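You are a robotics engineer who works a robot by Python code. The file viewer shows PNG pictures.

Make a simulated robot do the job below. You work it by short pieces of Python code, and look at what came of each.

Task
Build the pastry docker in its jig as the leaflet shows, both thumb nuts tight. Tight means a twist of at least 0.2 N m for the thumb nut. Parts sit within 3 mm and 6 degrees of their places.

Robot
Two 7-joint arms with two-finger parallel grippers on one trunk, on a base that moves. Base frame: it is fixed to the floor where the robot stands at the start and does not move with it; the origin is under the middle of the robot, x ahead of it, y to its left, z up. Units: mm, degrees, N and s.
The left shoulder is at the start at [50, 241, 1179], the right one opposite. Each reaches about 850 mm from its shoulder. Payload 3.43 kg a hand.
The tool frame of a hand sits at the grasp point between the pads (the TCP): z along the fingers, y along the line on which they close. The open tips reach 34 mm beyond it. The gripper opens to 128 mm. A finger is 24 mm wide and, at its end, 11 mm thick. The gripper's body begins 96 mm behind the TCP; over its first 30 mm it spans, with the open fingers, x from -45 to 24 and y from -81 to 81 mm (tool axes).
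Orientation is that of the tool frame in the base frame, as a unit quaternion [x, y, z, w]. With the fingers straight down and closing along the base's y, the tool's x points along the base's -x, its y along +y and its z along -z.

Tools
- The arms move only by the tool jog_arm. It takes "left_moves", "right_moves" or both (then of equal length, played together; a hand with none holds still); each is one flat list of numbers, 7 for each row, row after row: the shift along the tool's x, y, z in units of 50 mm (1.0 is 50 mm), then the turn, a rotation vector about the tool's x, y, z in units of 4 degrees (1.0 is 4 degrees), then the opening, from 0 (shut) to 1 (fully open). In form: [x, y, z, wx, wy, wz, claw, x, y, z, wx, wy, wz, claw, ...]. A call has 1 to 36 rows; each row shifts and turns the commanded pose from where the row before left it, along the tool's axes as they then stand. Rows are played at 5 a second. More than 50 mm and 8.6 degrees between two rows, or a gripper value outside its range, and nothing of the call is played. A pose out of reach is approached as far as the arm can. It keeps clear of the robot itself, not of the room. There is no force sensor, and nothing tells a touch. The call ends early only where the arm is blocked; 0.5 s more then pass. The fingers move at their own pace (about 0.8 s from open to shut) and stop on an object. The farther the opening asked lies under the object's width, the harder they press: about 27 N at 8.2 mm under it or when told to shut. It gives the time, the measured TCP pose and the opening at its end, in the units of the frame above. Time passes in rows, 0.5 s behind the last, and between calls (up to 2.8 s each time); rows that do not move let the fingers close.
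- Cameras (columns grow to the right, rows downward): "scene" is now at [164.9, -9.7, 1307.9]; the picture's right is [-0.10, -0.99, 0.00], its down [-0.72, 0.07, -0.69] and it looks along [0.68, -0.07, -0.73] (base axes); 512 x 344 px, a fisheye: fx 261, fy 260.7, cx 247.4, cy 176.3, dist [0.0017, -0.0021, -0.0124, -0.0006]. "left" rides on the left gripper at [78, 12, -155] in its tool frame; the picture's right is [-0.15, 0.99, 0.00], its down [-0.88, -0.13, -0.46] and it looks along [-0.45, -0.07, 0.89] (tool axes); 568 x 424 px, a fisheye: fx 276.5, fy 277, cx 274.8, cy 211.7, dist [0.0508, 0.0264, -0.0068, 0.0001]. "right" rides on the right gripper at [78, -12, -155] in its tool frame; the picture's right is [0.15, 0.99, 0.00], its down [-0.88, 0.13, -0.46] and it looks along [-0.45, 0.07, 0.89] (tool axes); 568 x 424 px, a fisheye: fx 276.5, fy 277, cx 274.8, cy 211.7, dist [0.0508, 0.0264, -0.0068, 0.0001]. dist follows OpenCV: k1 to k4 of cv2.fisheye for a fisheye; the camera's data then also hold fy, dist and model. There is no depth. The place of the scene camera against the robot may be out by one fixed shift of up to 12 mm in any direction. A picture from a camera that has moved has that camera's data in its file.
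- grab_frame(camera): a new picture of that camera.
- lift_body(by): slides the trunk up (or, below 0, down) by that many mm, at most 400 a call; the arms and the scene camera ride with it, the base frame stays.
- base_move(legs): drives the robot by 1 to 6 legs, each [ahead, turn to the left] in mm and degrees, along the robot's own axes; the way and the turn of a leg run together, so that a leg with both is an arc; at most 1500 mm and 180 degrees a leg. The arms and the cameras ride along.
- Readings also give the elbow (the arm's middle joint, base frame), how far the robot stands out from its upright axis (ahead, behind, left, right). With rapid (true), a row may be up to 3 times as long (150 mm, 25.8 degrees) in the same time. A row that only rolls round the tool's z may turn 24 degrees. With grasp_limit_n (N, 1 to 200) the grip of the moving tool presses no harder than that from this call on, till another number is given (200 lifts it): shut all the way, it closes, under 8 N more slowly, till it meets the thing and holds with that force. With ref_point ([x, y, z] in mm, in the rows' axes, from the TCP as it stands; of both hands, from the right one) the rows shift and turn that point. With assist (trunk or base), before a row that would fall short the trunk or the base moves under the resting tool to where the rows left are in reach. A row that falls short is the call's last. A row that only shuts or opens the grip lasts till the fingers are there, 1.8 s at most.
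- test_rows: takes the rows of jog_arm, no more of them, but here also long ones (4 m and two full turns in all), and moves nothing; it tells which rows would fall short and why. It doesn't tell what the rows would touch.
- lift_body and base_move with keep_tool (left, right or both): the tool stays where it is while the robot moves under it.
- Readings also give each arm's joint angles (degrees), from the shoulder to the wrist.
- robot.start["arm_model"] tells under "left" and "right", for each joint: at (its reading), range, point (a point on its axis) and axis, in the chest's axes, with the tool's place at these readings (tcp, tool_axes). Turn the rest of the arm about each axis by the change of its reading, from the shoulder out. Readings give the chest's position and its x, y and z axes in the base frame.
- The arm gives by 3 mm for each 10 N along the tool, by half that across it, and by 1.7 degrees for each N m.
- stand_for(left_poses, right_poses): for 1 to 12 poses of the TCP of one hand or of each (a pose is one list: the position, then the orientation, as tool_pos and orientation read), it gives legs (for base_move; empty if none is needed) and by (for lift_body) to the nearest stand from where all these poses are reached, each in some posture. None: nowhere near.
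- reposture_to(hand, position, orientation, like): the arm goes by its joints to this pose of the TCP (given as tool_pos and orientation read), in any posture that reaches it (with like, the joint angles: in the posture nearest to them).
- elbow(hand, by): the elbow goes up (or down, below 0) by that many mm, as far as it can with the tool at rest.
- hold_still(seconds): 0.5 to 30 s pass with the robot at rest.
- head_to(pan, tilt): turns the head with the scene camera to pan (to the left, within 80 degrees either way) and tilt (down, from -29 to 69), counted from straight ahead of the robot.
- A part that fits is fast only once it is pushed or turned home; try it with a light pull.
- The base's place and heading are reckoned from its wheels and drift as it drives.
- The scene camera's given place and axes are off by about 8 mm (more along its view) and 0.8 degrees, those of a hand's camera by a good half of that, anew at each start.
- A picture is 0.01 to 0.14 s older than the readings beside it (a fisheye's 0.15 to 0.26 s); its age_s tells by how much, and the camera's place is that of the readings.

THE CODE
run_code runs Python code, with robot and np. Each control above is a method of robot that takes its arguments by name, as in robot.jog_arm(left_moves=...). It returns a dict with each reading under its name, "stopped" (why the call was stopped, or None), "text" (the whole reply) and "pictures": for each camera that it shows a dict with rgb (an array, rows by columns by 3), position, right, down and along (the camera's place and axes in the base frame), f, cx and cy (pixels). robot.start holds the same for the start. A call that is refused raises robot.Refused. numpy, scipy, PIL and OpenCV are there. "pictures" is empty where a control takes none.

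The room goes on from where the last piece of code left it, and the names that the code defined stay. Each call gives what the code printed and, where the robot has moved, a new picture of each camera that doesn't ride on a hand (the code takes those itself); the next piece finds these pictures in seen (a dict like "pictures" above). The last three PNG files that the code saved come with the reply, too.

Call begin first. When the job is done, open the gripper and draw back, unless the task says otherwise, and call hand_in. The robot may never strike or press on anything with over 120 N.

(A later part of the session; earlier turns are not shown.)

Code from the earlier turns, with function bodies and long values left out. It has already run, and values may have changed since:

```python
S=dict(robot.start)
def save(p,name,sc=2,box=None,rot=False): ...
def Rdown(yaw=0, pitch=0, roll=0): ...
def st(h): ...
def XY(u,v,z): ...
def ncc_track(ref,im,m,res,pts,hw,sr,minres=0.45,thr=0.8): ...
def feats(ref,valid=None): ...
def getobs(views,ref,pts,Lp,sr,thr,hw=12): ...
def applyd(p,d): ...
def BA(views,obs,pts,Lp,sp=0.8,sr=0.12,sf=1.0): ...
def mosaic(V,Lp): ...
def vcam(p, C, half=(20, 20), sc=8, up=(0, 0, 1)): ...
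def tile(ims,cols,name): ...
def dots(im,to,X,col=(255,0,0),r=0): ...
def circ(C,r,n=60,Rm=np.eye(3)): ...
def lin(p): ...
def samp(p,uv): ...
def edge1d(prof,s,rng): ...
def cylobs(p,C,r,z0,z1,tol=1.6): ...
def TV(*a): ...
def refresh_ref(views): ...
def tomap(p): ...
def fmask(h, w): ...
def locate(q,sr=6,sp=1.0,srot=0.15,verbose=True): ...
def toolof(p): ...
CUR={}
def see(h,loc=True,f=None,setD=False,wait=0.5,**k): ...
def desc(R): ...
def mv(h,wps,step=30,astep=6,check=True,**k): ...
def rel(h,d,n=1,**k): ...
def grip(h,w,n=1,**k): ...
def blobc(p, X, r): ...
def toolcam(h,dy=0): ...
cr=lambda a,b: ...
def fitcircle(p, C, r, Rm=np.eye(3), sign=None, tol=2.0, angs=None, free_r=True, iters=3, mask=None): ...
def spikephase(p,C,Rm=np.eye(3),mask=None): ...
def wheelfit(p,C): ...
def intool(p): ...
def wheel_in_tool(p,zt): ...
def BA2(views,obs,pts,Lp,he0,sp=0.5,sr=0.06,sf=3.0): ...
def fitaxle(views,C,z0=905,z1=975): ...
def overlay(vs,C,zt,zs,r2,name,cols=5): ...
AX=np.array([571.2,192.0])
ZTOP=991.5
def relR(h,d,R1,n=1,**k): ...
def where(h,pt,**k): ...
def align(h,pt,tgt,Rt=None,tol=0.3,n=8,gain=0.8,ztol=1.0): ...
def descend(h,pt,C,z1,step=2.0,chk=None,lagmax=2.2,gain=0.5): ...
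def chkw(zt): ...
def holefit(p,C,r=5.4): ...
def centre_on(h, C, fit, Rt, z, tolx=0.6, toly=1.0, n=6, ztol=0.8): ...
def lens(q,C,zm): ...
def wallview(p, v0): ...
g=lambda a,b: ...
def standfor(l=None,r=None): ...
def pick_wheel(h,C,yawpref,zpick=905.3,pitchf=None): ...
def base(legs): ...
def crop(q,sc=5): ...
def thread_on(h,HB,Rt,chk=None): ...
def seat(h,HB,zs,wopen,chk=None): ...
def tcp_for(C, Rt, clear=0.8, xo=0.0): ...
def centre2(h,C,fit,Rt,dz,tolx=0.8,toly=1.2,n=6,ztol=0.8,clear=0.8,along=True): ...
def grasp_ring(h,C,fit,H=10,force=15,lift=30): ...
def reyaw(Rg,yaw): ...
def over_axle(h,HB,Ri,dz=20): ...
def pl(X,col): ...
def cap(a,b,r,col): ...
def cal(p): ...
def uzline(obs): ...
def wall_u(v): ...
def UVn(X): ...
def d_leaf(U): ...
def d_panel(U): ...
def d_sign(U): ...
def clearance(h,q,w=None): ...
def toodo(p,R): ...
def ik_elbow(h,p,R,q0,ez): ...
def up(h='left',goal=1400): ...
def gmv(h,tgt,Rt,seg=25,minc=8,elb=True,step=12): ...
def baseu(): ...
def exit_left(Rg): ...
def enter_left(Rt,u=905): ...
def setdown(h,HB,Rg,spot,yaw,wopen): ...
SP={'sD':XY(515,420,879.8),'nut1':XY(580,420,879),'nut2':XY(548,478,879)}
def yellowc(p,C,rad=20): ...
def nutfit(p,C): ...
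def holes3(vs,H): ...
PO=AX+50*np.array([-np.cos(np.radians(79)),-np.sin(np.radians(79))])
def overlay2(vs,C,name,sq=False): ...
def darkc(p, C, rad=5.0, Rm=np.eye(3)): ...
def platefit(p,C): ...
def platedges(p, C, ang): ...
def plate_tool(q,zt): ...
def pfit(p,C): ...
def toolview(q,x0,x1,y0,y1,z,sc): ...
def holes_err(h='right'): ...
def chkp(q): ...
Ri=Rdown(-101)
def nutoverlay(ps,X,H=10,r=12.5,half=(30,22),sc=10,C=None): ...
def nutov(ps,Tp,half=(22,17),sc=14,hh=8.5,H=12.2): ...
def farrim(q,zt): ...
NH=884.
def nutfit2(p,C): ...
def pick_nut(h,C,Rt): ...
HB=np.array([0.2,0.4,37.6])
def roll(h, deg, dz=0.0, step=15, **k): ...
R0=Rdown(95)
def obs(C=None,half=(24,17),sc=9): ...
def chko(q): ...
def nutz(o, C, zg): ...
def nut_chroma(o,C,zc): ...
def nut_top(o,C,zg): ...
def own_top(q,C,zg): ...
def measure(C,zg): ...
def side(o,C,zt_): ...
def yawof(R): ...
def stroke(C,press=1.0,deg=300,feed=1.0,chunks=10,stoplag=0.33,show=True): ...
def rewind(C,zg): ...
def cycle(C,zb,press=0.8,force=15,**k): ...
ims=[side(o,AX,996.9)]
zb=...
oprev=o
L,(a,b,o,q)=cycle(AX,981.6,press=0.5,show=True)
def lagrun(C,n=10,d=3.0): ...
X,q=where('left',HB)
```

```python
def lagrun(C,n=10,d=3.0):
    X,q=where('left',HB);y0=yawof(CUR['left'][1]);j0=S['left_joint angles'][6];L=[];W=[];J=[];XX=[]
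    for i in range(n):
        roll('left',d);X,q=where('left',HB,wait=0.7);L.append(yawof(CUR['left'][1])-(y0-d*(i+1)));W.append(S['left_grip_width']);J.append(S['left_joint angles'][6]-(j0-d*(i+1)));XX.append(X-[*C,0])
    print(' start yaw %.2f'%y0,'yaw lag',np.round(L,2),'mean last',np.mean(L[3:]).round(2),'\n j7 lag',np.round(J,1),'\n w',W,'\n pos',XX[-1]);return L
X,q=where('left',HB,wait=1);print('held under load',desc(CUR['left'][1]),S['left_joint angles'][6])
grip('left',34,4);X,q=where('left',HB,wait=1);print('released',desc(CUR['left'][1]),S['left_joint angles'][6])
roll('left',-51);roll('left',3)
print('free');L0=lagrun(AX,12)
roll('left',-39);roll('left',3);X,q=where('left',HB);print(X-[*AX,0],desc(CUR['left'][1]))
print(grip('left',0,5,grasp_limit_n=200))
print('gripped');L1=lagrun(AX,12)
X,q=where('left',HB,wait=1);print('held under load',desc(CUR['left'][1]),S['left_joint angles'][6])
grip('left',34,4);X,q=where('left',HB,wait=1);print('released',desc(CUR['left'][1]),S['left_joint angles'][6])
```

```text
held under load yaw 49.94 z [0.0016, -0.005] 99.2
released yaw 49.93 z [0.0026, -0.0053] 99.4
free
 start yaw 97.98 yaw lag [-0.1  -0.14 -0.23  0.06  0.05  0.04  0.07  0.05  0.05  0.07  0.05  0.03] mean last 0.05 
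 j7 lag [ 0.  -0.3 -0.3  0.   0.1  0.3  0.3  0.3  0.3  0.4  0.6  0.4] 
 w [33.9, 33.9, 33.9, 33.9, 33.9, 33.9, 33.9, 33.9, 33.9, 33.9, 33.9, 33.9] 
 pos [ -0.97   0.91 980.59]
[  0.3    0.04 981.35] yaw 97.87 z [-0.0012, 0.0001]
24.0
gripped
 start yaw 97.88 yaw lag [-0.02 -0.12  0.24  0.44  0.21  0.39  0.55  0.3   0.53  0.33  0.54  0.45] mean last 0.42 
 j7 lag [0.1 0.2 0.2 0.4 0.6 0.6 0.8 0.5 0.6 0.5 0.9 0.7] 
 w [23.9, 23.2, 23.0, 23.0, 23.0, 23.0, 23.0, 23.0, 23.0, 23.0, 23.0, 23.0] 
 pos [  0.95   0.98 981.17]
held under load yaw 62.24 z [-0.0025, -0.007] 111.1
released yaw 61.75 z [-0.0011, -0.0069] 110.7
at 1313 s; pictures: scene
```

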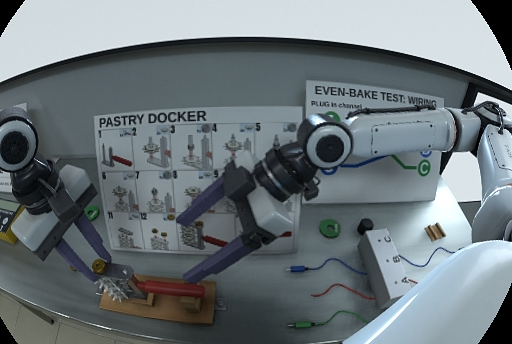

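```python
def tighten(C,n=10,d=3.0,stop=0.8):
    X,q=where('left',HB);yfree=yawof(CUR['left'][1]);print('start',X-[*C,0],'yaw %.2f'%yfree)
    w0=grip('left',0,5,grasp_limit_n=200);L=[];W=[w0];N=[]
    for i in range(n):
        roll('left',d);X,q=where('left',HB,wait=0.7);L.append(((yawof(CUR['left'][1])-(yfree-d*(i+1)))+180)%360-180);W.append(S['left_grip_width']);N.append(q.get('n'))
        if L[-1]>stop: break
    print(' lag',np.round(L,2),'\n w',W,'n',N,'\n pos',X-[*C,0])
    y1=yawof(CUR['left'][1]);grip('left',34,4);X,q=where('left',HB,wait=1);y2=yawof(CUR['left'][1]);print(' spring back %.2f deg = %.2f Nm'%(y1-y2,(y1-y2)/1.7),'yaw %.2f'%y2);return L,W
L,W=tighten(AX,10)
```

```text
start [ -0.24   1.14 981.06] yaw 61.75
 lag [0.45 0.49 0.67 0.75 0.45 0.71 0.34 0.57 0.22 0.39] 
 w [22.7, 23.0, 23.5, 23.9, 23.7, 24.2, 24.3, 24.5, 24.6, 24.6, 24.4] n [35, 35, 35, 36, 35, 37, 36, 34, 29, 30] 
 pos [  0.28   0.56 980.82]
 spring back 0.55 deg = 0.32 Nm yaw 31.60
at 1329 s; pictures: scene
```

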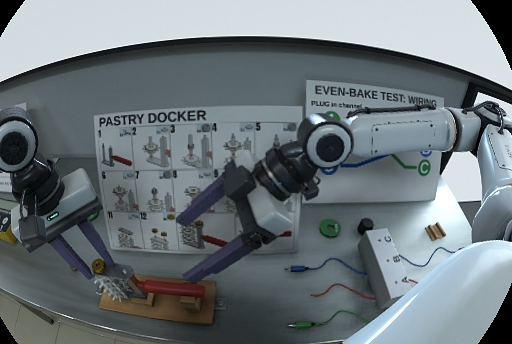

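```python
roll('left',-(109-31.6));roll('left',3)
X,q=align('left',HB,[*AX,981.3],None,tol=0.6,n=4,ztol=0.7)
L,W=tighten(AX,9)
a,b,o,q=measure(AX,994.7)
mv('left',[(CUR['left'][0]+[0,0,40],None)],step=15)
roll('left',150,step=20);see('left',loc=False)
grip('left',36,3)
C=SP['nut1'].copy()
mv('left',[(XY(560,380,1058),Rdown(-60)),([*C[:2],1000],Rdown(-60)),([*C[:2],945],Rdown(-60))]);st('left')
q=see('left',loc=False);save(crop(q),'b',1);print(nutfit2(q,[*C[:2],NH]))
```

```text
align 0 err [-0.16 -0.45  0.21] ang 0.00 n 26
start [  0.11   0.41 980.97] yaw 106.40
 lag [-0.02  0.41  0.33  0.32  0.16  0.41  0.2   0.51  0.24] 
 w [23.1, 22.8, 23.0, 22.8, 23.3, 23.5, 23.6, 23.9, 23.9, 24.2] n [27, 27, 30, 32, 34, 36, 39, 40, 42] 
 pos [  0.8    0.24 981.06]
 spring back 0.56 deg = 0.33 Nm yaw 79.08
NUT TOP observer 988.86 993.88 own 994.23 hand [ -0.1    0.26 981.21] yaw 79.09 z [0.0016, -0.0055]
left pos [650.9 315.  944.1] x [-0.482, 0.876, -0.002] z [0.002, -0.001, -1.0] w 35.9 q [88.3, 22.2, -96.2, 70.7, 90.7, -83.0, -36.5] elb [370.9, 420.3, 1217.5] t 1354.5
(array([639.92, 326.08, 884.  ]), np.float64(0.11320259853321811))
at 1355 s; pictures: scene, b.png
```

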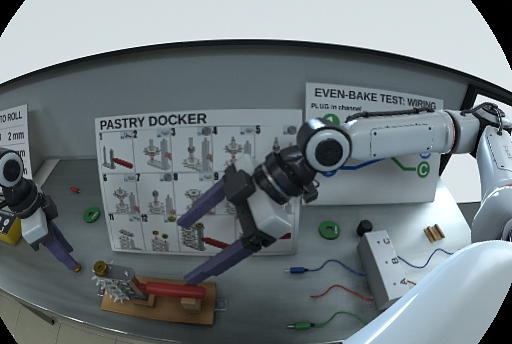

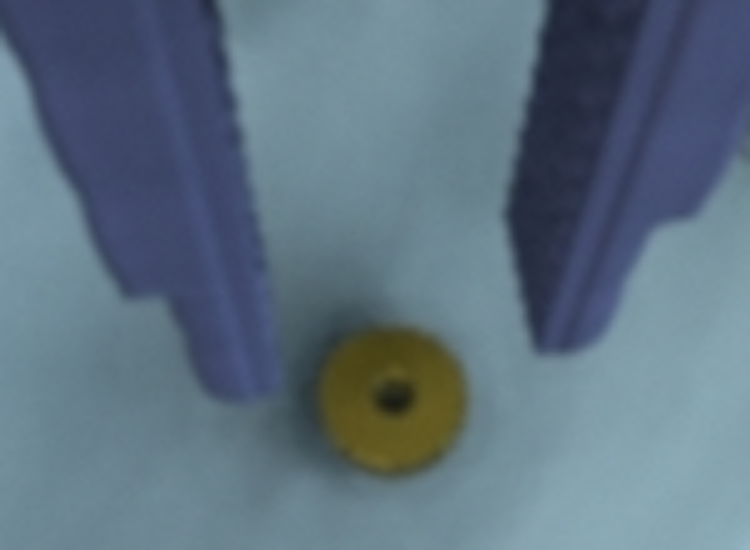

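```python
top,q=pick_nut('left',nutfit2(q,[*C[:2],NH])[0],Rdown(-60));print(top,farrim(q,top[2]))
zt=top[2]-0.8;HB=farrim(q,zt)[0]+[0,0,13];print(HB)
mv('left',[([*CUR['left'][0][:2],1060],None),(np.array([*PO,ZTOP+25])-Ri.apply(HB),Ri)])
q=see('left');st('left')
X,q=align('left',HB,[*PO,ZTOP+9],Ri,tol=0.7,n=4)
o=see('right',verbose=False,wait=0);tp,tR=CUR['left'];c=farrim(q,zt)[0];print(c)
im,to,_=vcam(o,[*PO,985],(26,34),10)
e1=np.array([*(AX-PO)/50,0]);e2=np.array([-e1[1],e1[0],0]);zz=np.linspace(950,977,28)[:,None]*np.array([0,0,1])
for s1,s2 in((-1,-1),(-1,1),(1,-1),(1,1)): dots(im,to,np.array([*PO,0])+7*s1*e1+7*s2*e2+zz,(255,255,0))
for z_ in(984,987,ZTOP): dots(im,to,circ([*PO,z_],3,24),(0,255,0))
Tp=tp+tR.apply(c);dots(im,to,circ(Tp,12.5,70));dots(im,to,circ(Tp-[0,0,9],12.5,70),(255,0,255))
save(im,'b',1)
```

```text
centre 0 part [639.69 326.37 884.  ] err tool [5.38 1.21] dz -23.98 yaw -60.09 z [0.0019, 0.0013]
  centre 1 part [638.72 326.86 884.  ] err tool [-0.24 -0.21] dz 0.98 yaw -60.11 z [0.0026, -0.0017]
  centre 0 part [638.65 326.98 884.  ] err tool [-0.1  -0.23] dz -12.61 yaw -60.10 z [0.0026, -0.0016]
  centre 1 part [639.46 327.54 884.  ] err tool [-0.26 -0.14] dz -1.01 yaw -60.12 z [0.0032, -0.0]
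width 24.4 before [-0.37 -0.1  25.51] after [-0.12  0.71 25.52] axis [ 0. -0.  1.]
24.4
[-0.25  0.71 25.51] (array([ 0.06,  0.42, 25.51]), np.float64(0.11492668892820006))
[ 0.43  0.47 37.71]
locate n 51 err 0.06 tip shift [-0.29 -0.11 -0.33] sd [0.06 0.1  0.09] rot [-0.11  0.05  0.05]
left pos [ 570.5  138.6 1053.7] x [0.208, 0.978, 0.0] z [0.0, 0.0, -1.0] w 24.4 q [100.6, 14.0, -89.9, 96.0, 100.4, -91.5, -43.5] elb [395.6, 385.2, 1278.4] t 1365.5
  align 0 err [ -1.55  -2.09 -15.28] ang 0.13 n 51
  align 1 err [-0.03  0.36 -0.01] ang 0.12 n 49
[ 0.63 -0.02 24.71]
at 1367 s; pictures: scene, a.png, b.png
```

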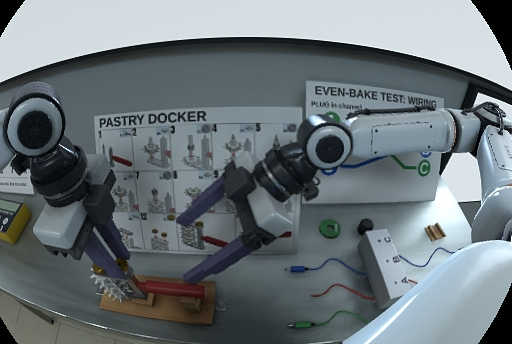

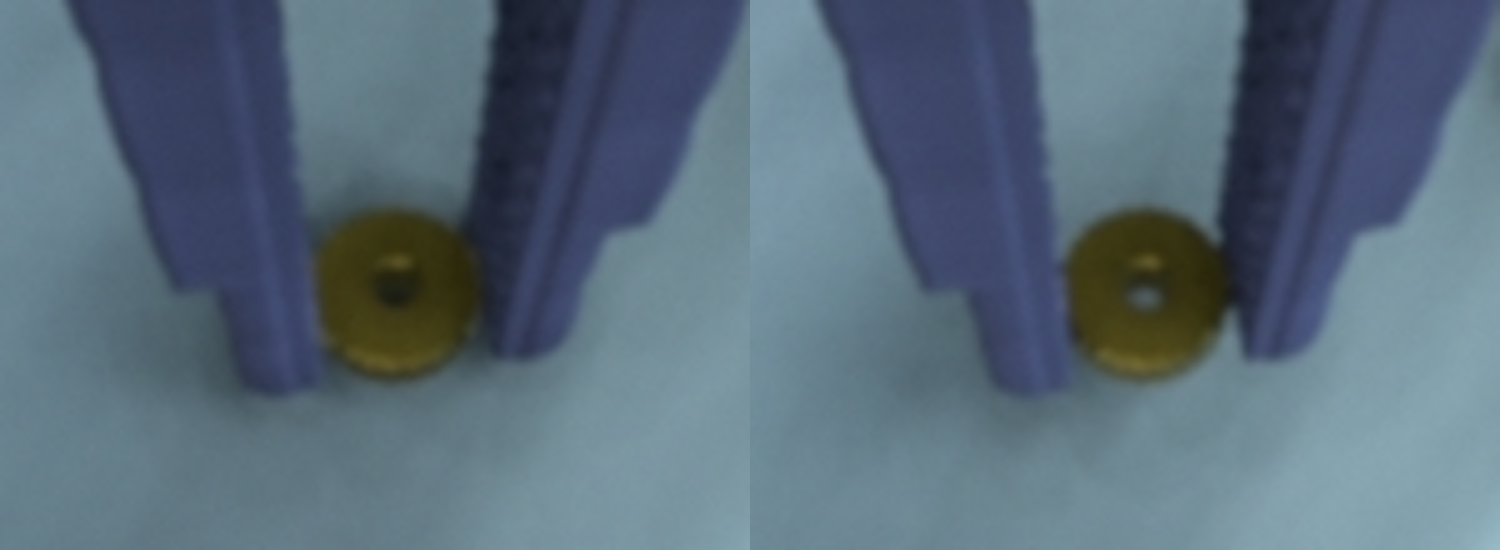

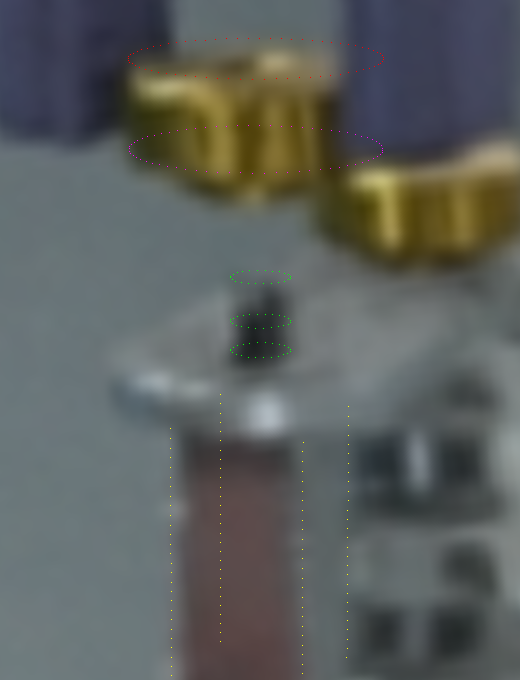

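```python
HB=np.array([0.1,0.4,38.5])
X,q=where('left',HB);print(X,X-[*PO,ZTOP],desc(CUR['left'][1]),S['left_joint angles'],S['left_grip_width'])
o=see('right',verbose=False,wait=0)
tp,tR=CUR['left'];Tp=tp+tR.apply([HB[0],HB[1],HB[2]-13])
im=nutov([o,q],Tp,sc=12,hh=9,H=13)
save(im,'a.png') if False else None
```

```text
[561.57 142.31 999.78] [-0.09 -0.61  8.28] yaw -100.92 z [0.0014, -0.0003] [99.1, 13.8, -90.9, 96.9, 98.9, -90.3, -42.7] 24.4
at 1368 s; pictures: scene
```

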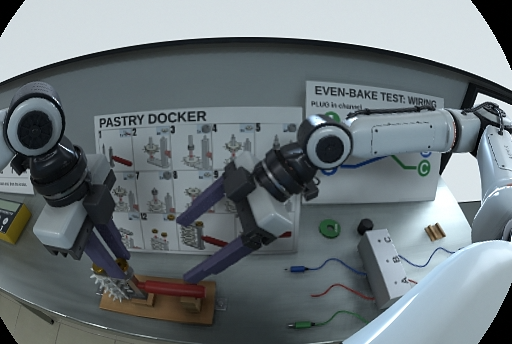

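```python
save(im,'a',1)
print(test_rows if 'test_rows' in globals() else '')
r=robot.test_rows(left_moves=[0,0,-4/50,0,0,0,0]+[0,0,0,0,0,-14/4,0]*14)
print(r['text'][:800])
```

```text
every row is in reach
at 1368 s; pictures: scene, a.png
```

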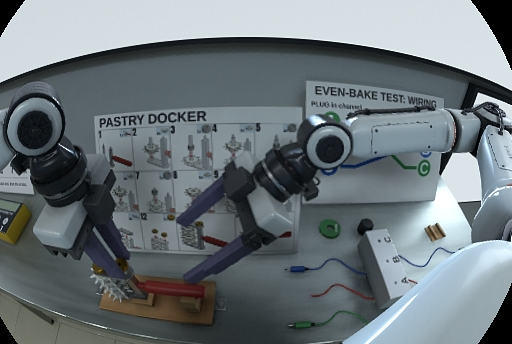

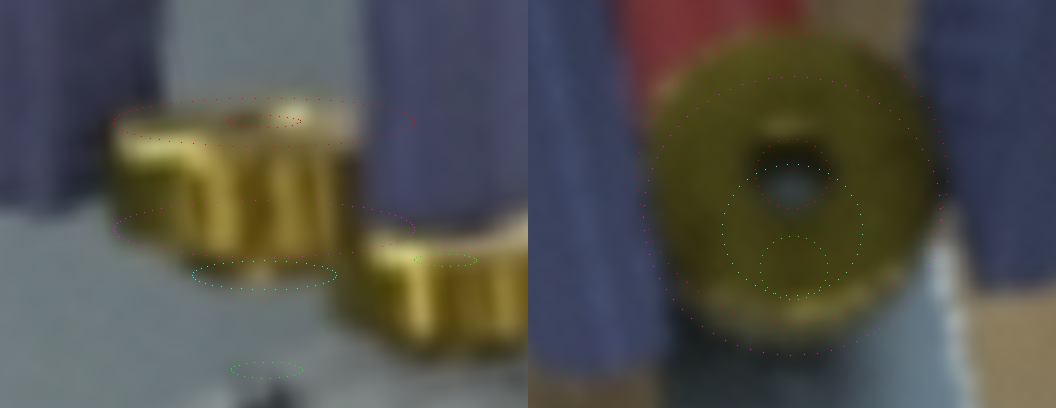

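```python
rel('left',[0,0,4]); r=roll('left',-196); print(r['stopped'],S['left_joint angles'])
X,q=align('left',HB,[*PO,ZTOP+2],R0,tol=0.35,n=12)
print(S['left_joint angles'],S['left_grip_width'])
o=see('right',verbose=False,wait=0)
tp,tR=CUR['left'];Tp=tp+tR.apply([HB[0],HB[1],HB[2]-13])
save(nutov([o,q],Tp,sc=12,hh=9,H=13),'a',1);save(q,'b',1.5)
```

```text
None [110.1, 12.2, -103.1, 96.5, 109.0, -79.7, 150.6]
  align 0 err [  0.25   3.41 -11.38] ang 0.29 n 46
  align 1 err [ 0.51 -0.45 -0.01] ang 0.26 n 42
  align 2 err [-0.41 -0.15  0.18] ang 0.27 n 42
  align 3 err [-0.44 -0.19  0.11] ang 0.27 n 42
  align 4 err [-0.25  0.76 -0.75] ang 0.26 n 42
  align 5 err [ 0.27 -0.32 -0.46] ang 0.27 n 42
  align 6 err [ 0.28 -0.24 -0.45] ang 0.26 n 42
  align 7 err [ 0.28 -0.23 -0.46] ang 0.26 n 42
  align 8 err [-0.52  1.   -0.28] ang 0.26 n 42
  align 9 err [-0.1  -0.58  0.02] ang 0.25 n 42
  align 10 err [-0.08 -0.52  0.05] ang 0.26 n 42
  align 11 err [0.13 0.5  0.26] ang 0.22 n 42
[108.9, 12.6, -103.8, 97.0, 107.6, -78.8, 150.5] 24.4
at 1382 s; pictures: scene, a.png, b.png
```

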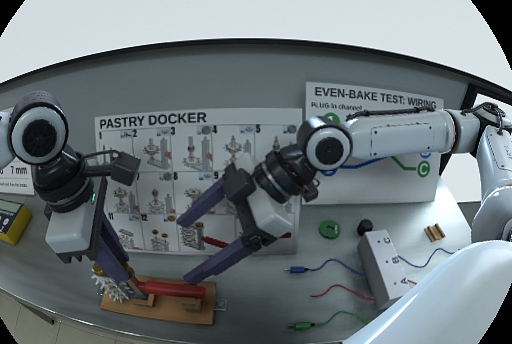

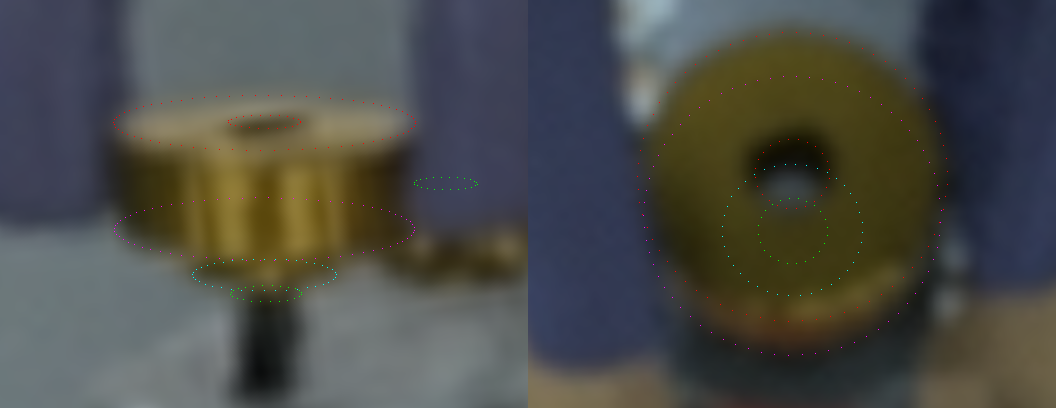

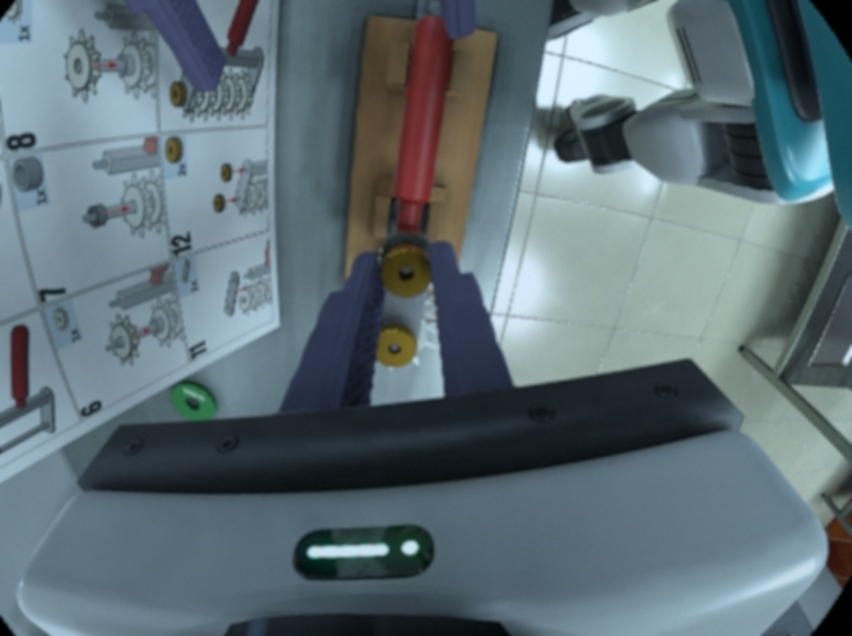

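```python
X,q,lag=descend('left',HB,PO,ZTOP-4,step=1.2,lagmax=1.5)
o=see('right',verbose=False,wait=0)
tp,tR=CUR['left'];Tp=tp+tR.apply([HB[0],HB[1],HB[2]-13])
save(nutov([o,q],Tp,sc=12,hh=9,H=13),'a',1);print(lag,farrim(q,25.5))
```

```text
cmd 992.0 at [  0.52  -0.64 992.6 ] n 42  24.4
  cmd 990.8 at [  0.51  -0.54 991.55] n 42  24.4
  cmd 989.6 at [ -0.24  -0.63 990.51] n 41  24.4
  cmd 988.4 at [  0.06  -0.32 989.22] n 41  24.4
  cmd 987.5 at [  0.14  -0.26 987.93] n 41  24.1
0 (array([ 0.01,  0.53, 25.5 ]), np.float64(0.14792879908574258))
at 1388 s; pictures: scene, a.png
```

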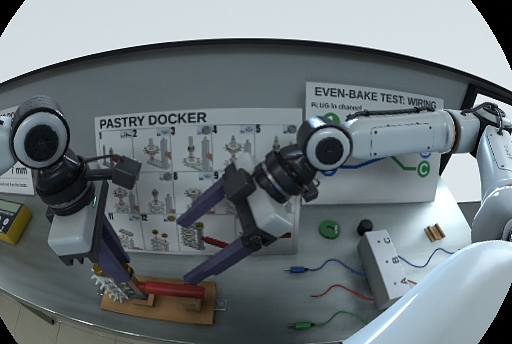

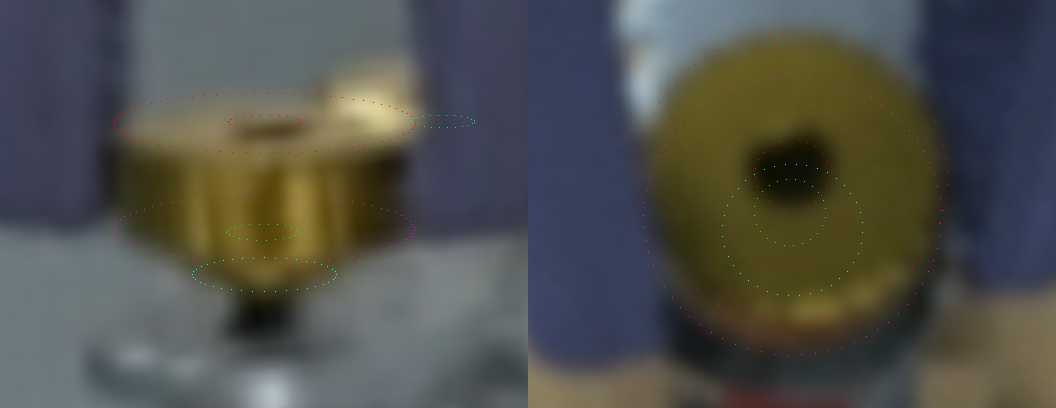

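```python
X,q,lag=descend('left',HB,PO,X[2]-2.4,step=1.2,lagmax=1.5)
ims=[]
for i in range(5):
    r=roll('left',60,dz=0.17,step=12)
    X,q=where('left',HB);print(i,r['stopped'],X-[*PO,0],q.get('n'),desc(CUR['left'][1]),S['left_grip_width'],S['left_joint angles'][6])
    if r['stopped']: break
o=see('right',verbose=False,wait=0)
tp,tR=CUR['left'];Tp=tp+tR.apply([HB[0],HB[1],HB[2]-13])
save(nutov([o,q],Tp,sc=12,hh=9,H=13),'a',1);print(farrim(q,25.5))
```

```text
cmd 986.7 at [  0.27  -0.46 986.89] n 41  24.1
  cmd 985.5 at [ -0.14  -0.37 986.89] n 41  24.1
0 None [ -0.19   1.15 986.1 ] 25 yaw 34.92 z [0.0044, 0.0004] 23.1 91.9
1 None [ -0.63   0.9  985.84] 5 yaw -25.08 z [0.002, -0.0003] 23.1 32.7
2 None [ -0.18   0.39 985.7 ] 31 yaw -85.04 z [-0.0007, -0.006] 23.1 -27.3
3 None [ -0.43   0.37 985.38] 35 yaw -145.13 z [-0.0056, -0.0045] 23.1 -87.0
4 None [ -0.13   0.71 985.78] 16 yaw 154.99 z [-0.0058, 0.0009] 23.1 -146.6
(array([ 1.13,  0.46, 25.5 ]), np.float64(0.09890078636560656))
at 1399 s; pictures: scene, a.png
```

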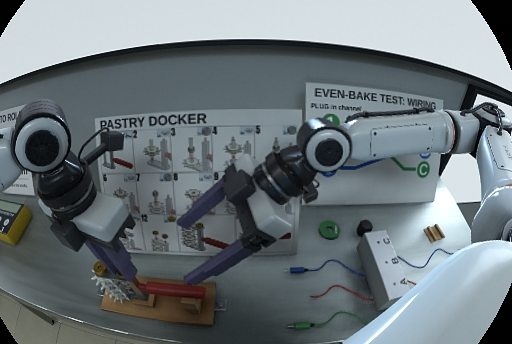

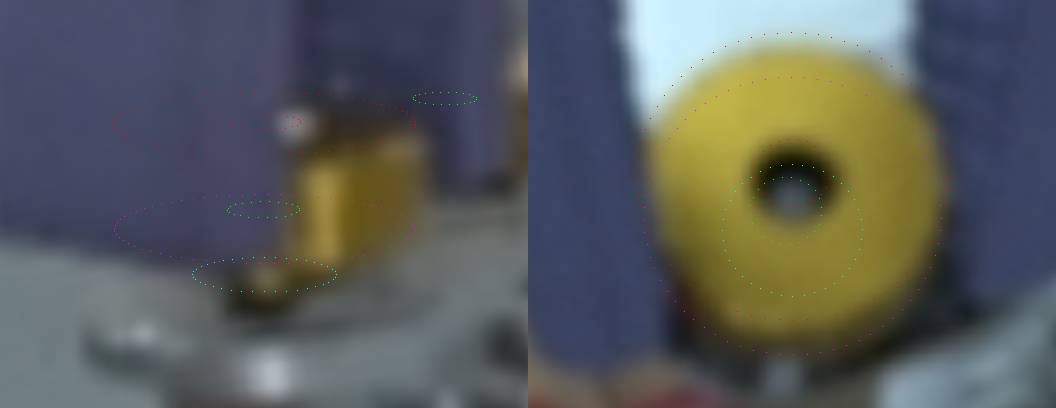

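```python
def rewind(C,zg):
    grip('left',34,4);j=S['left_joint angles'][6];roll('left',j-150.5,step=20);return measure(C,zg)
a,b,o,q=rewind(PO,998.2)
save(side(o,PO,a[0]),'a',2);save(q,'b',1.5)
```

```text
NUT TOP observer 992.13 997.15 own 998.43 hand [ -0.56   0.82 985.26] yaw 92.34 z [-0.0075, 0.0007]
at 1404 s; pictures: scene, a.png, b.png
```

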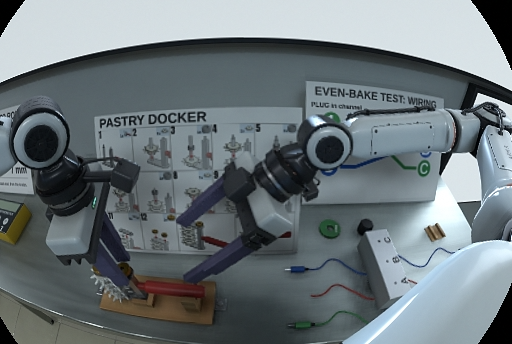

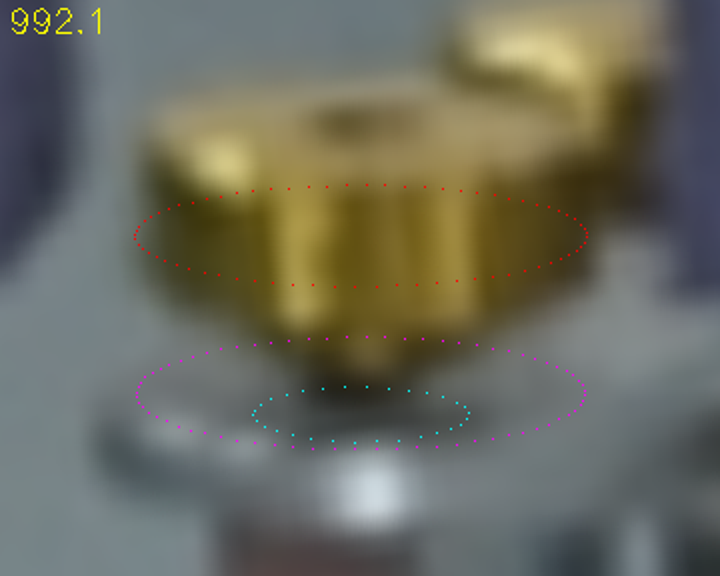

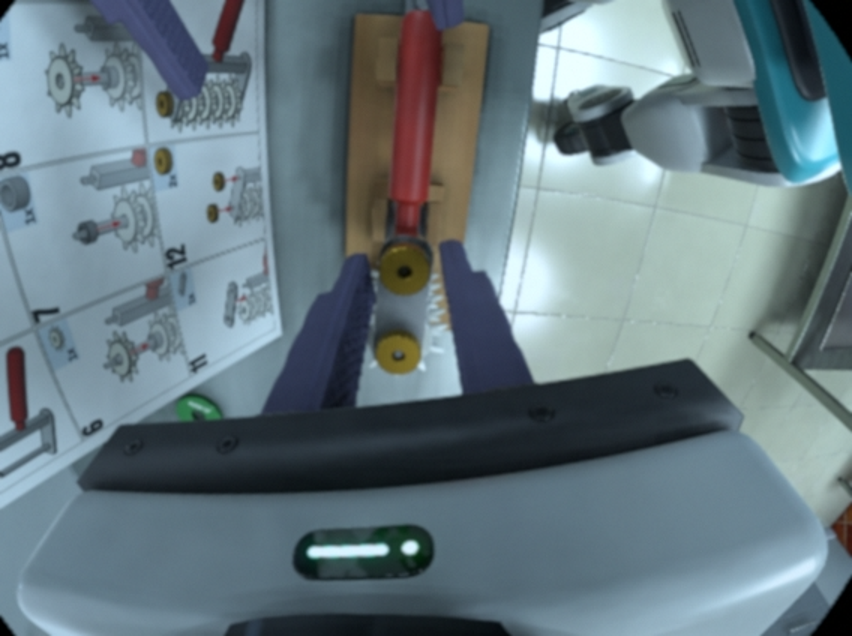

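```python
ims=[]
for zb in (985.0,984.2):
    L,(a,b,o,q)=cycle(PO,zb,press=0.8,show=False)
    ims.append(side(o,PO,b))
save(np.hstack(ims),'a',1.5)
```

```text
align 0 err [ 0.54 -0.89 -0.25] ang 2.79 n 41
  align 1 err [ 0.36  0.19 -0.47] ang 0.11 n 41
 closed 24.7 [  0.    -0.12 985.49] [ 0.54  0.48 24.6 ]
  lags [-0.06 -0.13  0.12 -0.05  0.04 -0.12 -0.15  0.09 -0.04  0.17] z 984.7
NUT TOP observer 991.86 997.20 own 997.47 hand [ -0.1   -0.15 985.04] yaw 92.40 z [0.0031, 0.0003]
  align 0 err [ 0.17  0.07 -0.66] ang 2.69 n 41
  align 1 err [ 0.11  0.01 -0.64] ang 0.17 n 41
 closed 24.5 [  0.06   0.01 984.83] [ 0.82  0.61 24.6 ]
  lags [-0.16 -0.16  0.13 -0.18  0.17 -0.19  0.03 -0.14 -0.03  0.11] z 983.98
NUT TOP observer 990.64 996.29 own 973.89 hand [  0.32  -0.39 984.8 ] yaw 92.01 z [0.0012, 0.0031]
at 1452 s; pictures: scene, a.png
```

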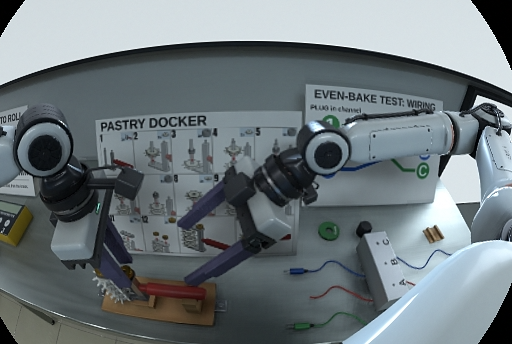

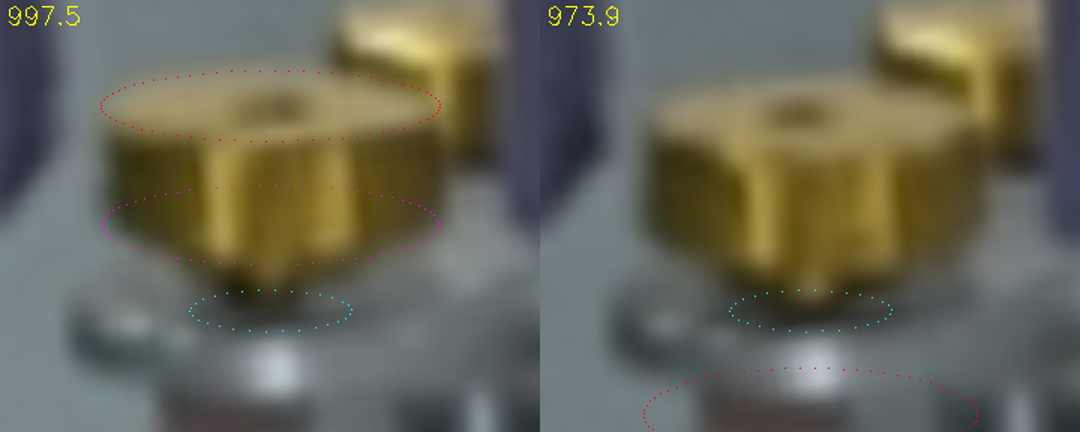

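```python
ims=[]
for zb in (983.2,982.2):
    L,(a,b,o,q)=cycle(PO,zb,press=0.8,show=(zb<983))
    ims.append(side(o,PO,a[1]+0.2))
save(np.hstack(ims),'a',1.5)
```

```text
align 0 err [-0.23  0.33 -1.47] ang 3.08 n 40
  align 1 err [-0.19  0.46 -0.34] ang 0.34 n 41
 closed 24.6 [  0.07  -0.39 983.66] [ 0.25  0.64 24.6 ]
  lags [-0.01 -0.07 -0.11  0.17 -0.08 -0.15  0.13 -0.13 -0.05  0.06] z 982.49
NUT TOP observer 989.59 994.68 own 995.96 hand [ -0.43   0.23 982.13] yaw 92.53 z [0.0024, -0.0016]
  align 0 err [ 0.54 -0.12  0.1 ] ang 2.55 n 41
  align 1 err [-0.2  -0.09 -0.02] ang 0.30 n 40
 closed 24.8 [ -0.01   0.14 982.33] [ 0.58  0.48 24.6 ]
  turn 30.0 yaw lag 0.07 cmd z 981.44 [ -0.21   0.35 982.16] 36 w 24.8
  turn 60.0 yaw lag -0.24 cmd z 981.36 [ -0.06   0.76 981.66] 22 w 24.8
  turn 90.0 yaw lag -0.22 cmd z 981.28 [ -0.06   0.94 982.04] 7 w 24.8
  turn 120.0 yaw lag -0.20 cmd z 981.19 [  0.19   0.26 981.97] 4 w 24.8
  turn 150.0 yaw lag -0.41 cmd z 981.11 [  0.31   0.64 981.32] 14 w 24.8
  turn 180.0 yaw lag -0.54 cmd z 981.03 [  0.14   0.42 981.18] 30 w 24.7
  turn 210.0 yaw lag -0.34 cmd z 980.94 [  0.49   1.   980.96] 48 w 24.4
  turn 240.0 yaw lag 0.10 cmd z 980.86 [  1.44   1.8  980.95] 38 w 23.0
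  turn 270.0 yaw lag -0.06 cmd z 980.78 [  1.24   0.65 980.99] 21 w 23.0
  turn 300.0 yaw lag -0.22 cmd z 980.69 [  1.28  -0.49 981.55] 16 w 23.0
  lags [ 0.07 -0.24 -0.22 -0.2  -0.41 -0.54 -0.34  0.1  -0.06 -0.22] z 981.55
NUT TOP observer 989.06 994.86 own 995.36 hand [  0.58  -0.51 981.49] yaw 92.61 z [-0.0017, -0.0044]
at 1501 s; pictures: scene, a.png
```

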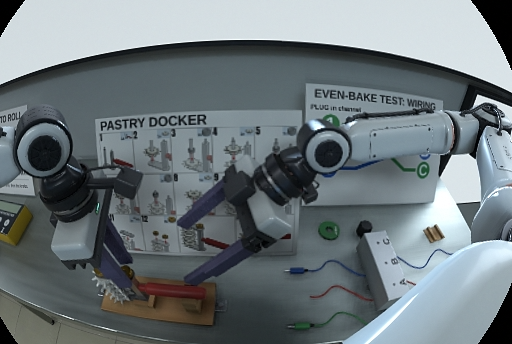

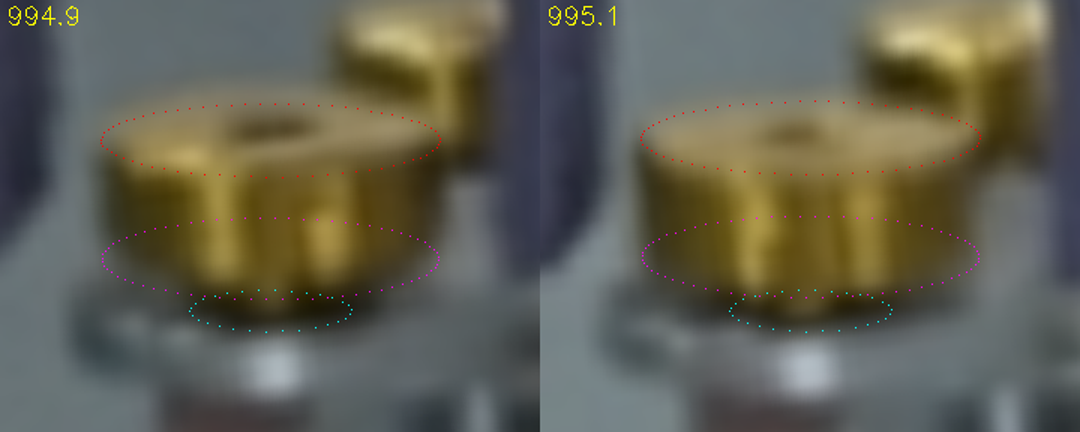

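```python
L,(a,b,o,q)=cycle(PO,981.2,press=0.3,show=True,feed=0.5)
save(np.hstack([ims[-1],side(o,PO,994.6)]),'a',1.5)
```

```text
align 0 err [-0.41  0.5  -0.15] ang 2.48 n 41
  align 1 err [ 0.01 -0.2  -0.08] ang 0.16 n 41
 closed 24.8 [ -0.33   0.12 981.26] [ 0.23  0.41 24.6 ]
  turn 30.0 yaw lag -0.26 cmd z 980.92 [ -0.08   1.48 981.19] 35 w 23.9
  turn 60.0 yaw lag 0.10 cmd z 980.88 [ -0.36   0.79 981.18] 23 w 23.3
  turn 90.0 yaw lag -0.02 cmd z 980.84 [ -0.39   1.38 981.47] 8 w 24.1
  turn 120.0 yaw lag -0.09 cmd z 980.80 [ -1.2    1.08 981.06] 4 w 24.2
  turn 150.0 yaw lag -0.06 cmd z 980.75 [  0.36   1.2  980.54] 14 w 24.9
  turn 180.0 yaw lag 0.05 cmd z 980.71 [  0.24   2.48 979.6 ] 28 w 23.5
  turn 210.0 yaw lag -0.10 cmd z 980.67 [  0.68   3.22 980.1 ] 48 w 24.6
  turn 240.0 yaw lag 0.23 cmd z 980.63 [  0.6    1.03 980.26] 38 w 24.3
  turn 270.0 yaw lag -0.33 cmd z 980.59 [  0.99   0.7  980.65] 19 w 23.6
  turn 300.0 yaw lag 0.15 cmd z 980.55 [  0.57   0.3  981.08] 16 w 24.6
  lags [-0.26  0.1  -0.02 -0.09 -0.06  0.05 -0.1   0.23 -0.33  0.15] z 981.08
NUT TOP observer 988.54 994.66 own 989.45 hand [ -0.49   0.48 981.1 ] yaw 92.10 z [-0.0033, 0.0023]
at 1527 s; pictures: scene, a.png
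```

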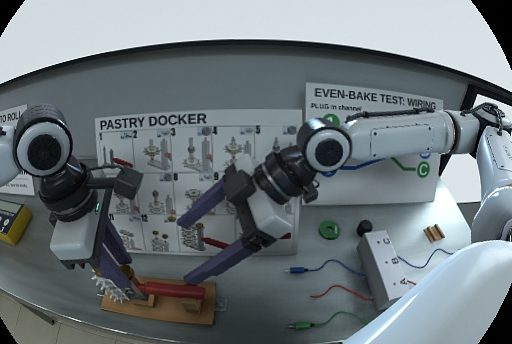

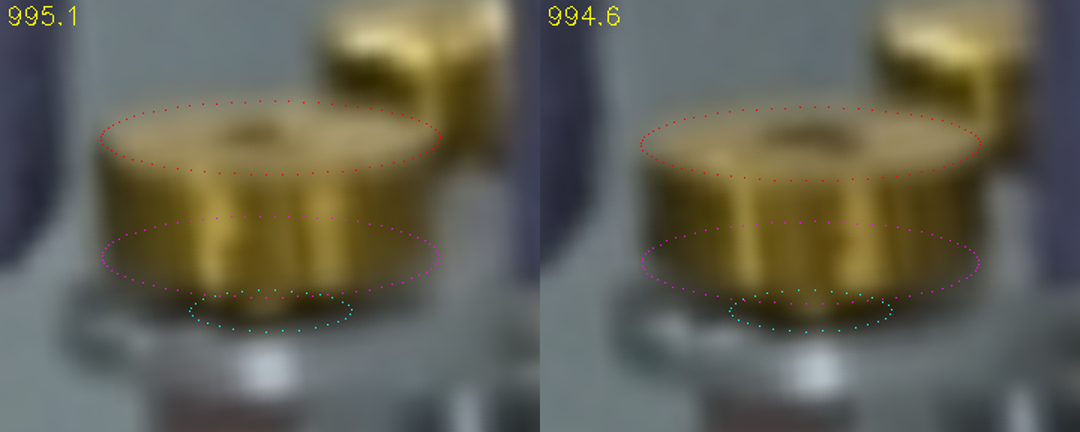

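```python
X,q=align('left',HB,[*PO,981.0],Rdown(104),tol=0.5,n=5,ztol=0.6)
L,W=tighten(PO,n=10)
```

```text
align 0 err [ 0.48 -0.43 -0.13] ang 11.98 n 41
  align 1 err [-0.59 -0.1  -0.22] ang 0.18 n 36
  align 2 err [ 0.46  0.   -0.16] ang 0.14 n 36
start [ -0.38   0.14 981.22] yaw 104.07
 lag [ 0.27  0.28  0.09 -0.04  0.07  0.31  0.29  0.35  0.14  0.25] 
 w [24.5, 24.3, 24.1, 23.4, 23.3, 23.3, 23.3, 23.3, 23.3, 23.3, 23.3] n [36, 39, 41, 41, 42, 40, 40, 38, 34, 33] 
 pos [  0.21   0.42 981.08]
 spring back 0.28 deg = 0.17 Nm yaw 74.04
at 1546 s; pictures: scene
```

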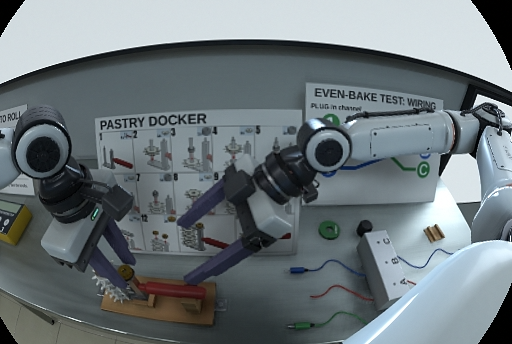

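```python
L,W=tighten(PO,n=12)
```

```text
start [ -0.64   0.36 980.31] yaw 74.05
 lag [ 0.08 -0.04  0.1   0.32  0.49  0.19  0.39  0.23  0.39  0.21  0.43  0.22] 
 w [22.9, 22.9, 22.9, 22.9, 22.9, 22.9, 22.9, 22.9, 22.9, 22.9, 23.0, 23.0, 23.0] n [33, 34, 36, 35, 34, 33, 31, 28, 26, 27, 27, 24] 
 pos [ -0.52   1.02 980.09]
 spring back 0.07 deg = 0.04 Nm yaw 38.20
at 1566 s; pictures: scene
```

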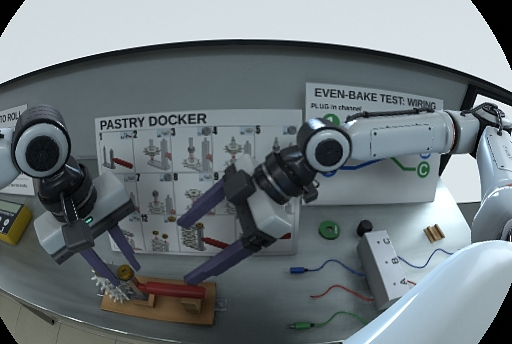

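```python
roll('left',-45)
X,q=align('left',HB,[*PO,981.0],Rdown(83.2),tol=0.5,n=5,ztol=0.6)
L,W=tighten(PO,n=14)
```

```text
align 0 err [-0.21  0.17  0.16] ang 0.33 n 35
start [  0.08  -0.26 980.7 ] yaw 82.94
 lag [0.31 0.5  0.5  0.61 0.39 0.64 0.29 0.53 0.37 0.53 0.3  0.41 0.41 0.47] 
 w [23.2, 23.2, 23.2, 23.2, 23.1, 23.2, 23.4, 24.0, 24.3, 24.0, 24.3, 24.4, 24.6, 24.6, 24.6] n [37, 34, 34, 33, 34, 35, 34, 34, 33, 31, 28, 26, 27, 27] 
 pos [ -0.57   0.46 980.52]
 spring back 0.52 deg = 0.31 Nm yaw 40.90
at 1589 s; pictures: scene
```

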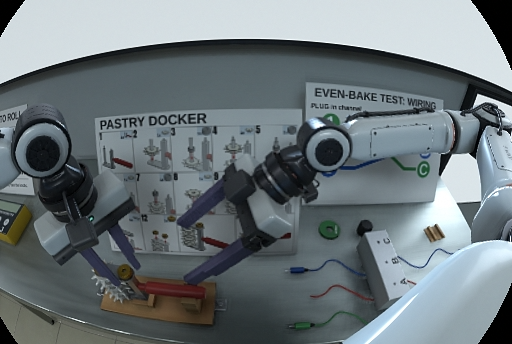

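```python
roll('left',-27)
X,q=align('left',HB,[*PO,981.0],Rdown(68),tol=0.5,n=5,ztol=0.6)
L,W=tighten(PO,n=8)
```

```text
align 0 err [ 0.16 -1.11  0.21] ang 0.49 n 33
  align 1 err [0.55 0.04 0.37] ang 0.27 n 33
  align 2 err [ 0.4  -0.1   0.37] ang 0.23 n 33
start [ -0.4    0.09 980.63] yaw 67.99
 lag [0.23 0.53 0.48 0.41 0.31 0.25 0.55 0.12] 
 w [22.7, 22.7, 23.0, 23.3, 23.7, 23.7, 24.1, 24.2, 24.3] n [36, 35, 33, 33, 29, 28, 26, 27] 
 pos [  0.48   0.36 980.75]
 spring back 0.05 deg = 0.03 Nm yaw 44.06
at 1606 s; pictures: scene
```

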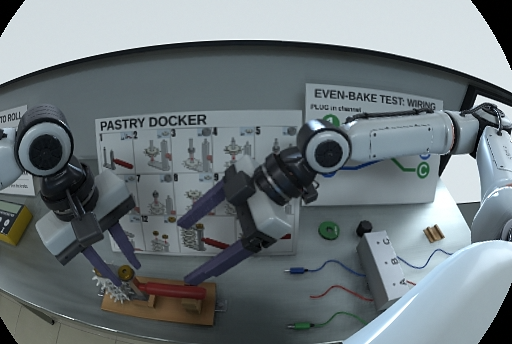

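```python
roll('left',-23)
X,q=align('left',HB,[*PO,981.0],Rdown(67),tol=0.5,n=5,ztol=0.6)
L,W=tighten(PO,n=4,d=2.0)
```

```text
align 0 err [0.08 0.15 0.23] ang 0.31 n 33
start [ -0.12  -0.18 980.76] yaw 67.14
 lag [-0.16 -0.15  0.05  0.22] 
 w [23.7, 23.0, 23.2, 22.8, 22.8] n [34, 34, 35, 32] 
 pos [ -0.24  -0.   980.82]
 spring back 0.58 deg = 0.34 Nm yaw 58.78
at 1618 s; pictures: scene
```

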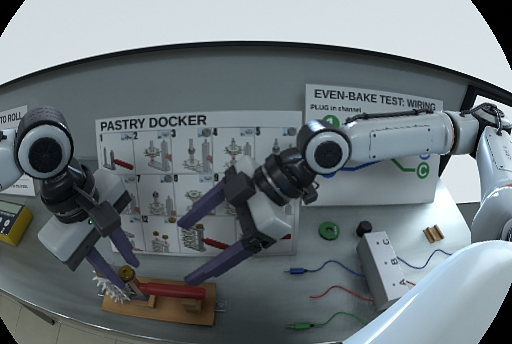

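```python
roll('left',-45)
X,q=align('left',HB,[*PO,981.0],Rdown(105),tol=0.5,n=5,ztol=0.6)
L,W=tighten(PO,n=5,d=2.5)
o=see('right',verbose=False,wait=0);save(side(o,PO,994.5),'a',1.5)
```

```text
align 0 err [-0.3   0.35 -0.02] ang 0.91 n 36
  align 1 err [-0.39  0.47 -0.09] ang 0.48 n 36
  align 2 err [-0.41  0.1  -0.13] ang 0.35 n 36
start [  0.33  -0.29 981.05] yaw 105.11
 lag [0.37 0.69 0.49 0.32 0.63] 
 w [22.7, 22.8, 23.3, 23.0, 23.2, 23.6] n [36, 37, 39, 39, 41] 
 pos [  0.63   0.29 980.97]
 spring back 0.61 deg = 0.36 Nm yaw 92.63
at 1632 s; pictures: scene, a.png
```

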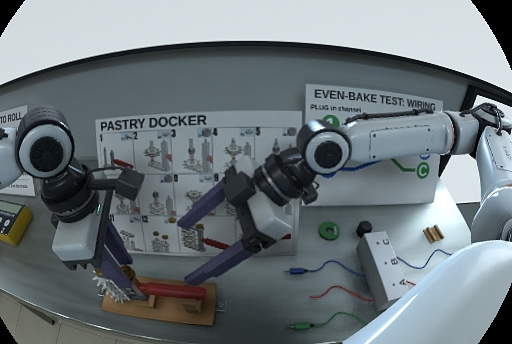

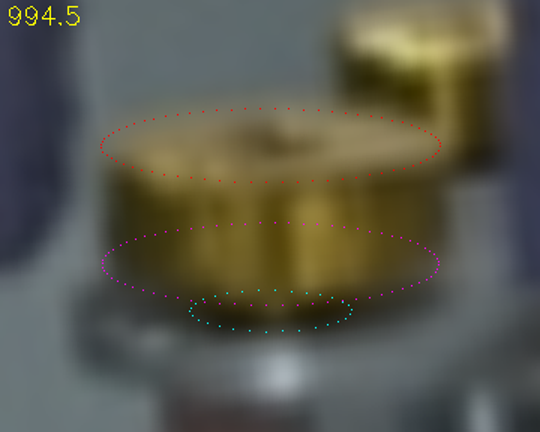

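```python
rel('left',[0,0,25],n=3)
X,q=align('left',HB,[*AX,1005],Rdown(100),tol=0.6,n=5,ztol=1.0)
X,q,lag=descend('left',HB,AX,981.2,step=6,lagmax=1.5)
print('lag',lag)
if lag==0:
    L,W=tighten(AX,n=16,d=3.0,stop=1.0)
```

```text
align 0 err [ 9.15 49.55 -1.78] ang 7.36 n 47
  align 1 err [ 0.53 -0.44 -0.2 ] ang 0.23 n 32
  align 2 err [-0.49 -0.11 -0.45] ang 0.29 n 32
  cmd 999.4 at [  0.27   0.   999.12] n 32  33.1
  cmd 993.4 at [  0.34  -0.15 993.19] n 31  33.1
  cmd 987.4 at [  0.23  -0.08 986.64] n 31  33.1
  cmd 981.4 at [ -0.81  -0.09 980.18] n 28  33.1
  cmd 981.2 at [  0.17  -0.38 980.33] n 29  33.1
lag 0
start [  0.12  -0.39 980.29] yaw 99.85
 lag [0.08 0.34 0.64 0.64 0.68 0.47 0.88 0.61 0.33 0.55 0.54 0.38 0.62 0.39 0.14 0.27] 
 w [23.6, 23.0, 22.9, 22.7, 23.2, 23.3, 23.5, 23.8, 24.0, 23.8, 24.5, 24.4, 24.4, 24.4, 24.4, 24.1, 24.0] n [30, 33, 34, 36, 39, 40, 42, 44, 43, 42, 41, 38, 34, 35, 35, 34] 
 pos [ -0.21   0.34 980.05]
 spring back -0.00 deg = -0.00 Nm yaw 52.12
at 1664 s; pictures: scene
```

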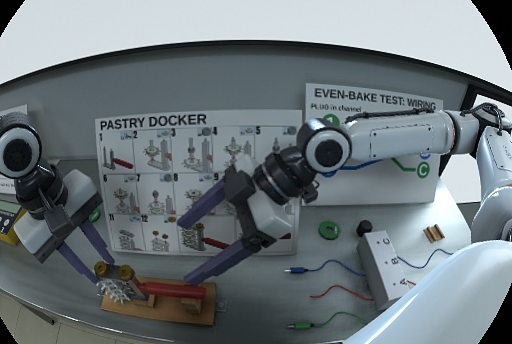

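```python
roll('left',-39)
X,q=align('left',HB,[*AX,981.0],Rdown(91),tol=0.5,n=5,ztol=0.7)
L,W=tighten(AX,n=4,d=2.5,stop=1.0)
grip('left',44,2)
rel('left',[0,0,60],n=5)
q=see('left');o=see('right',verbose=False,wait=0)
save(q,'b',1.5)
save(np.hstack([side(o,PO,994.5),side(o,AX,994.5)]),'a',1.5);save(o,'c',1.5)
```

```text
align 0 err [-0.23 -0.38  0.98] ang 0.44 n 34
  align 1 err [-0.27 -0.39 -0.11] ang 0.13 n 34
start [  0.21   0.33 981.07] yaw 90.92
 lag [0.18 0.42 0.54 0.37] 
 w [23.3, 23.2, 23.0, 23.0, 23.0] n [36, 39, 40, 41] 
 pos [  0.77   0.71 980.92]
 spring back 0.14 deg = 0.08 Nm yaw 81.15
locate n 53 err 0.07 tip shift [ 0.4  -1.22  0.24] sd [0.12 0.13 0.11] rot [-0.08  0.21 -0.01]
at 1679 s; pictures: scene, b.png, a.png, c.png
```

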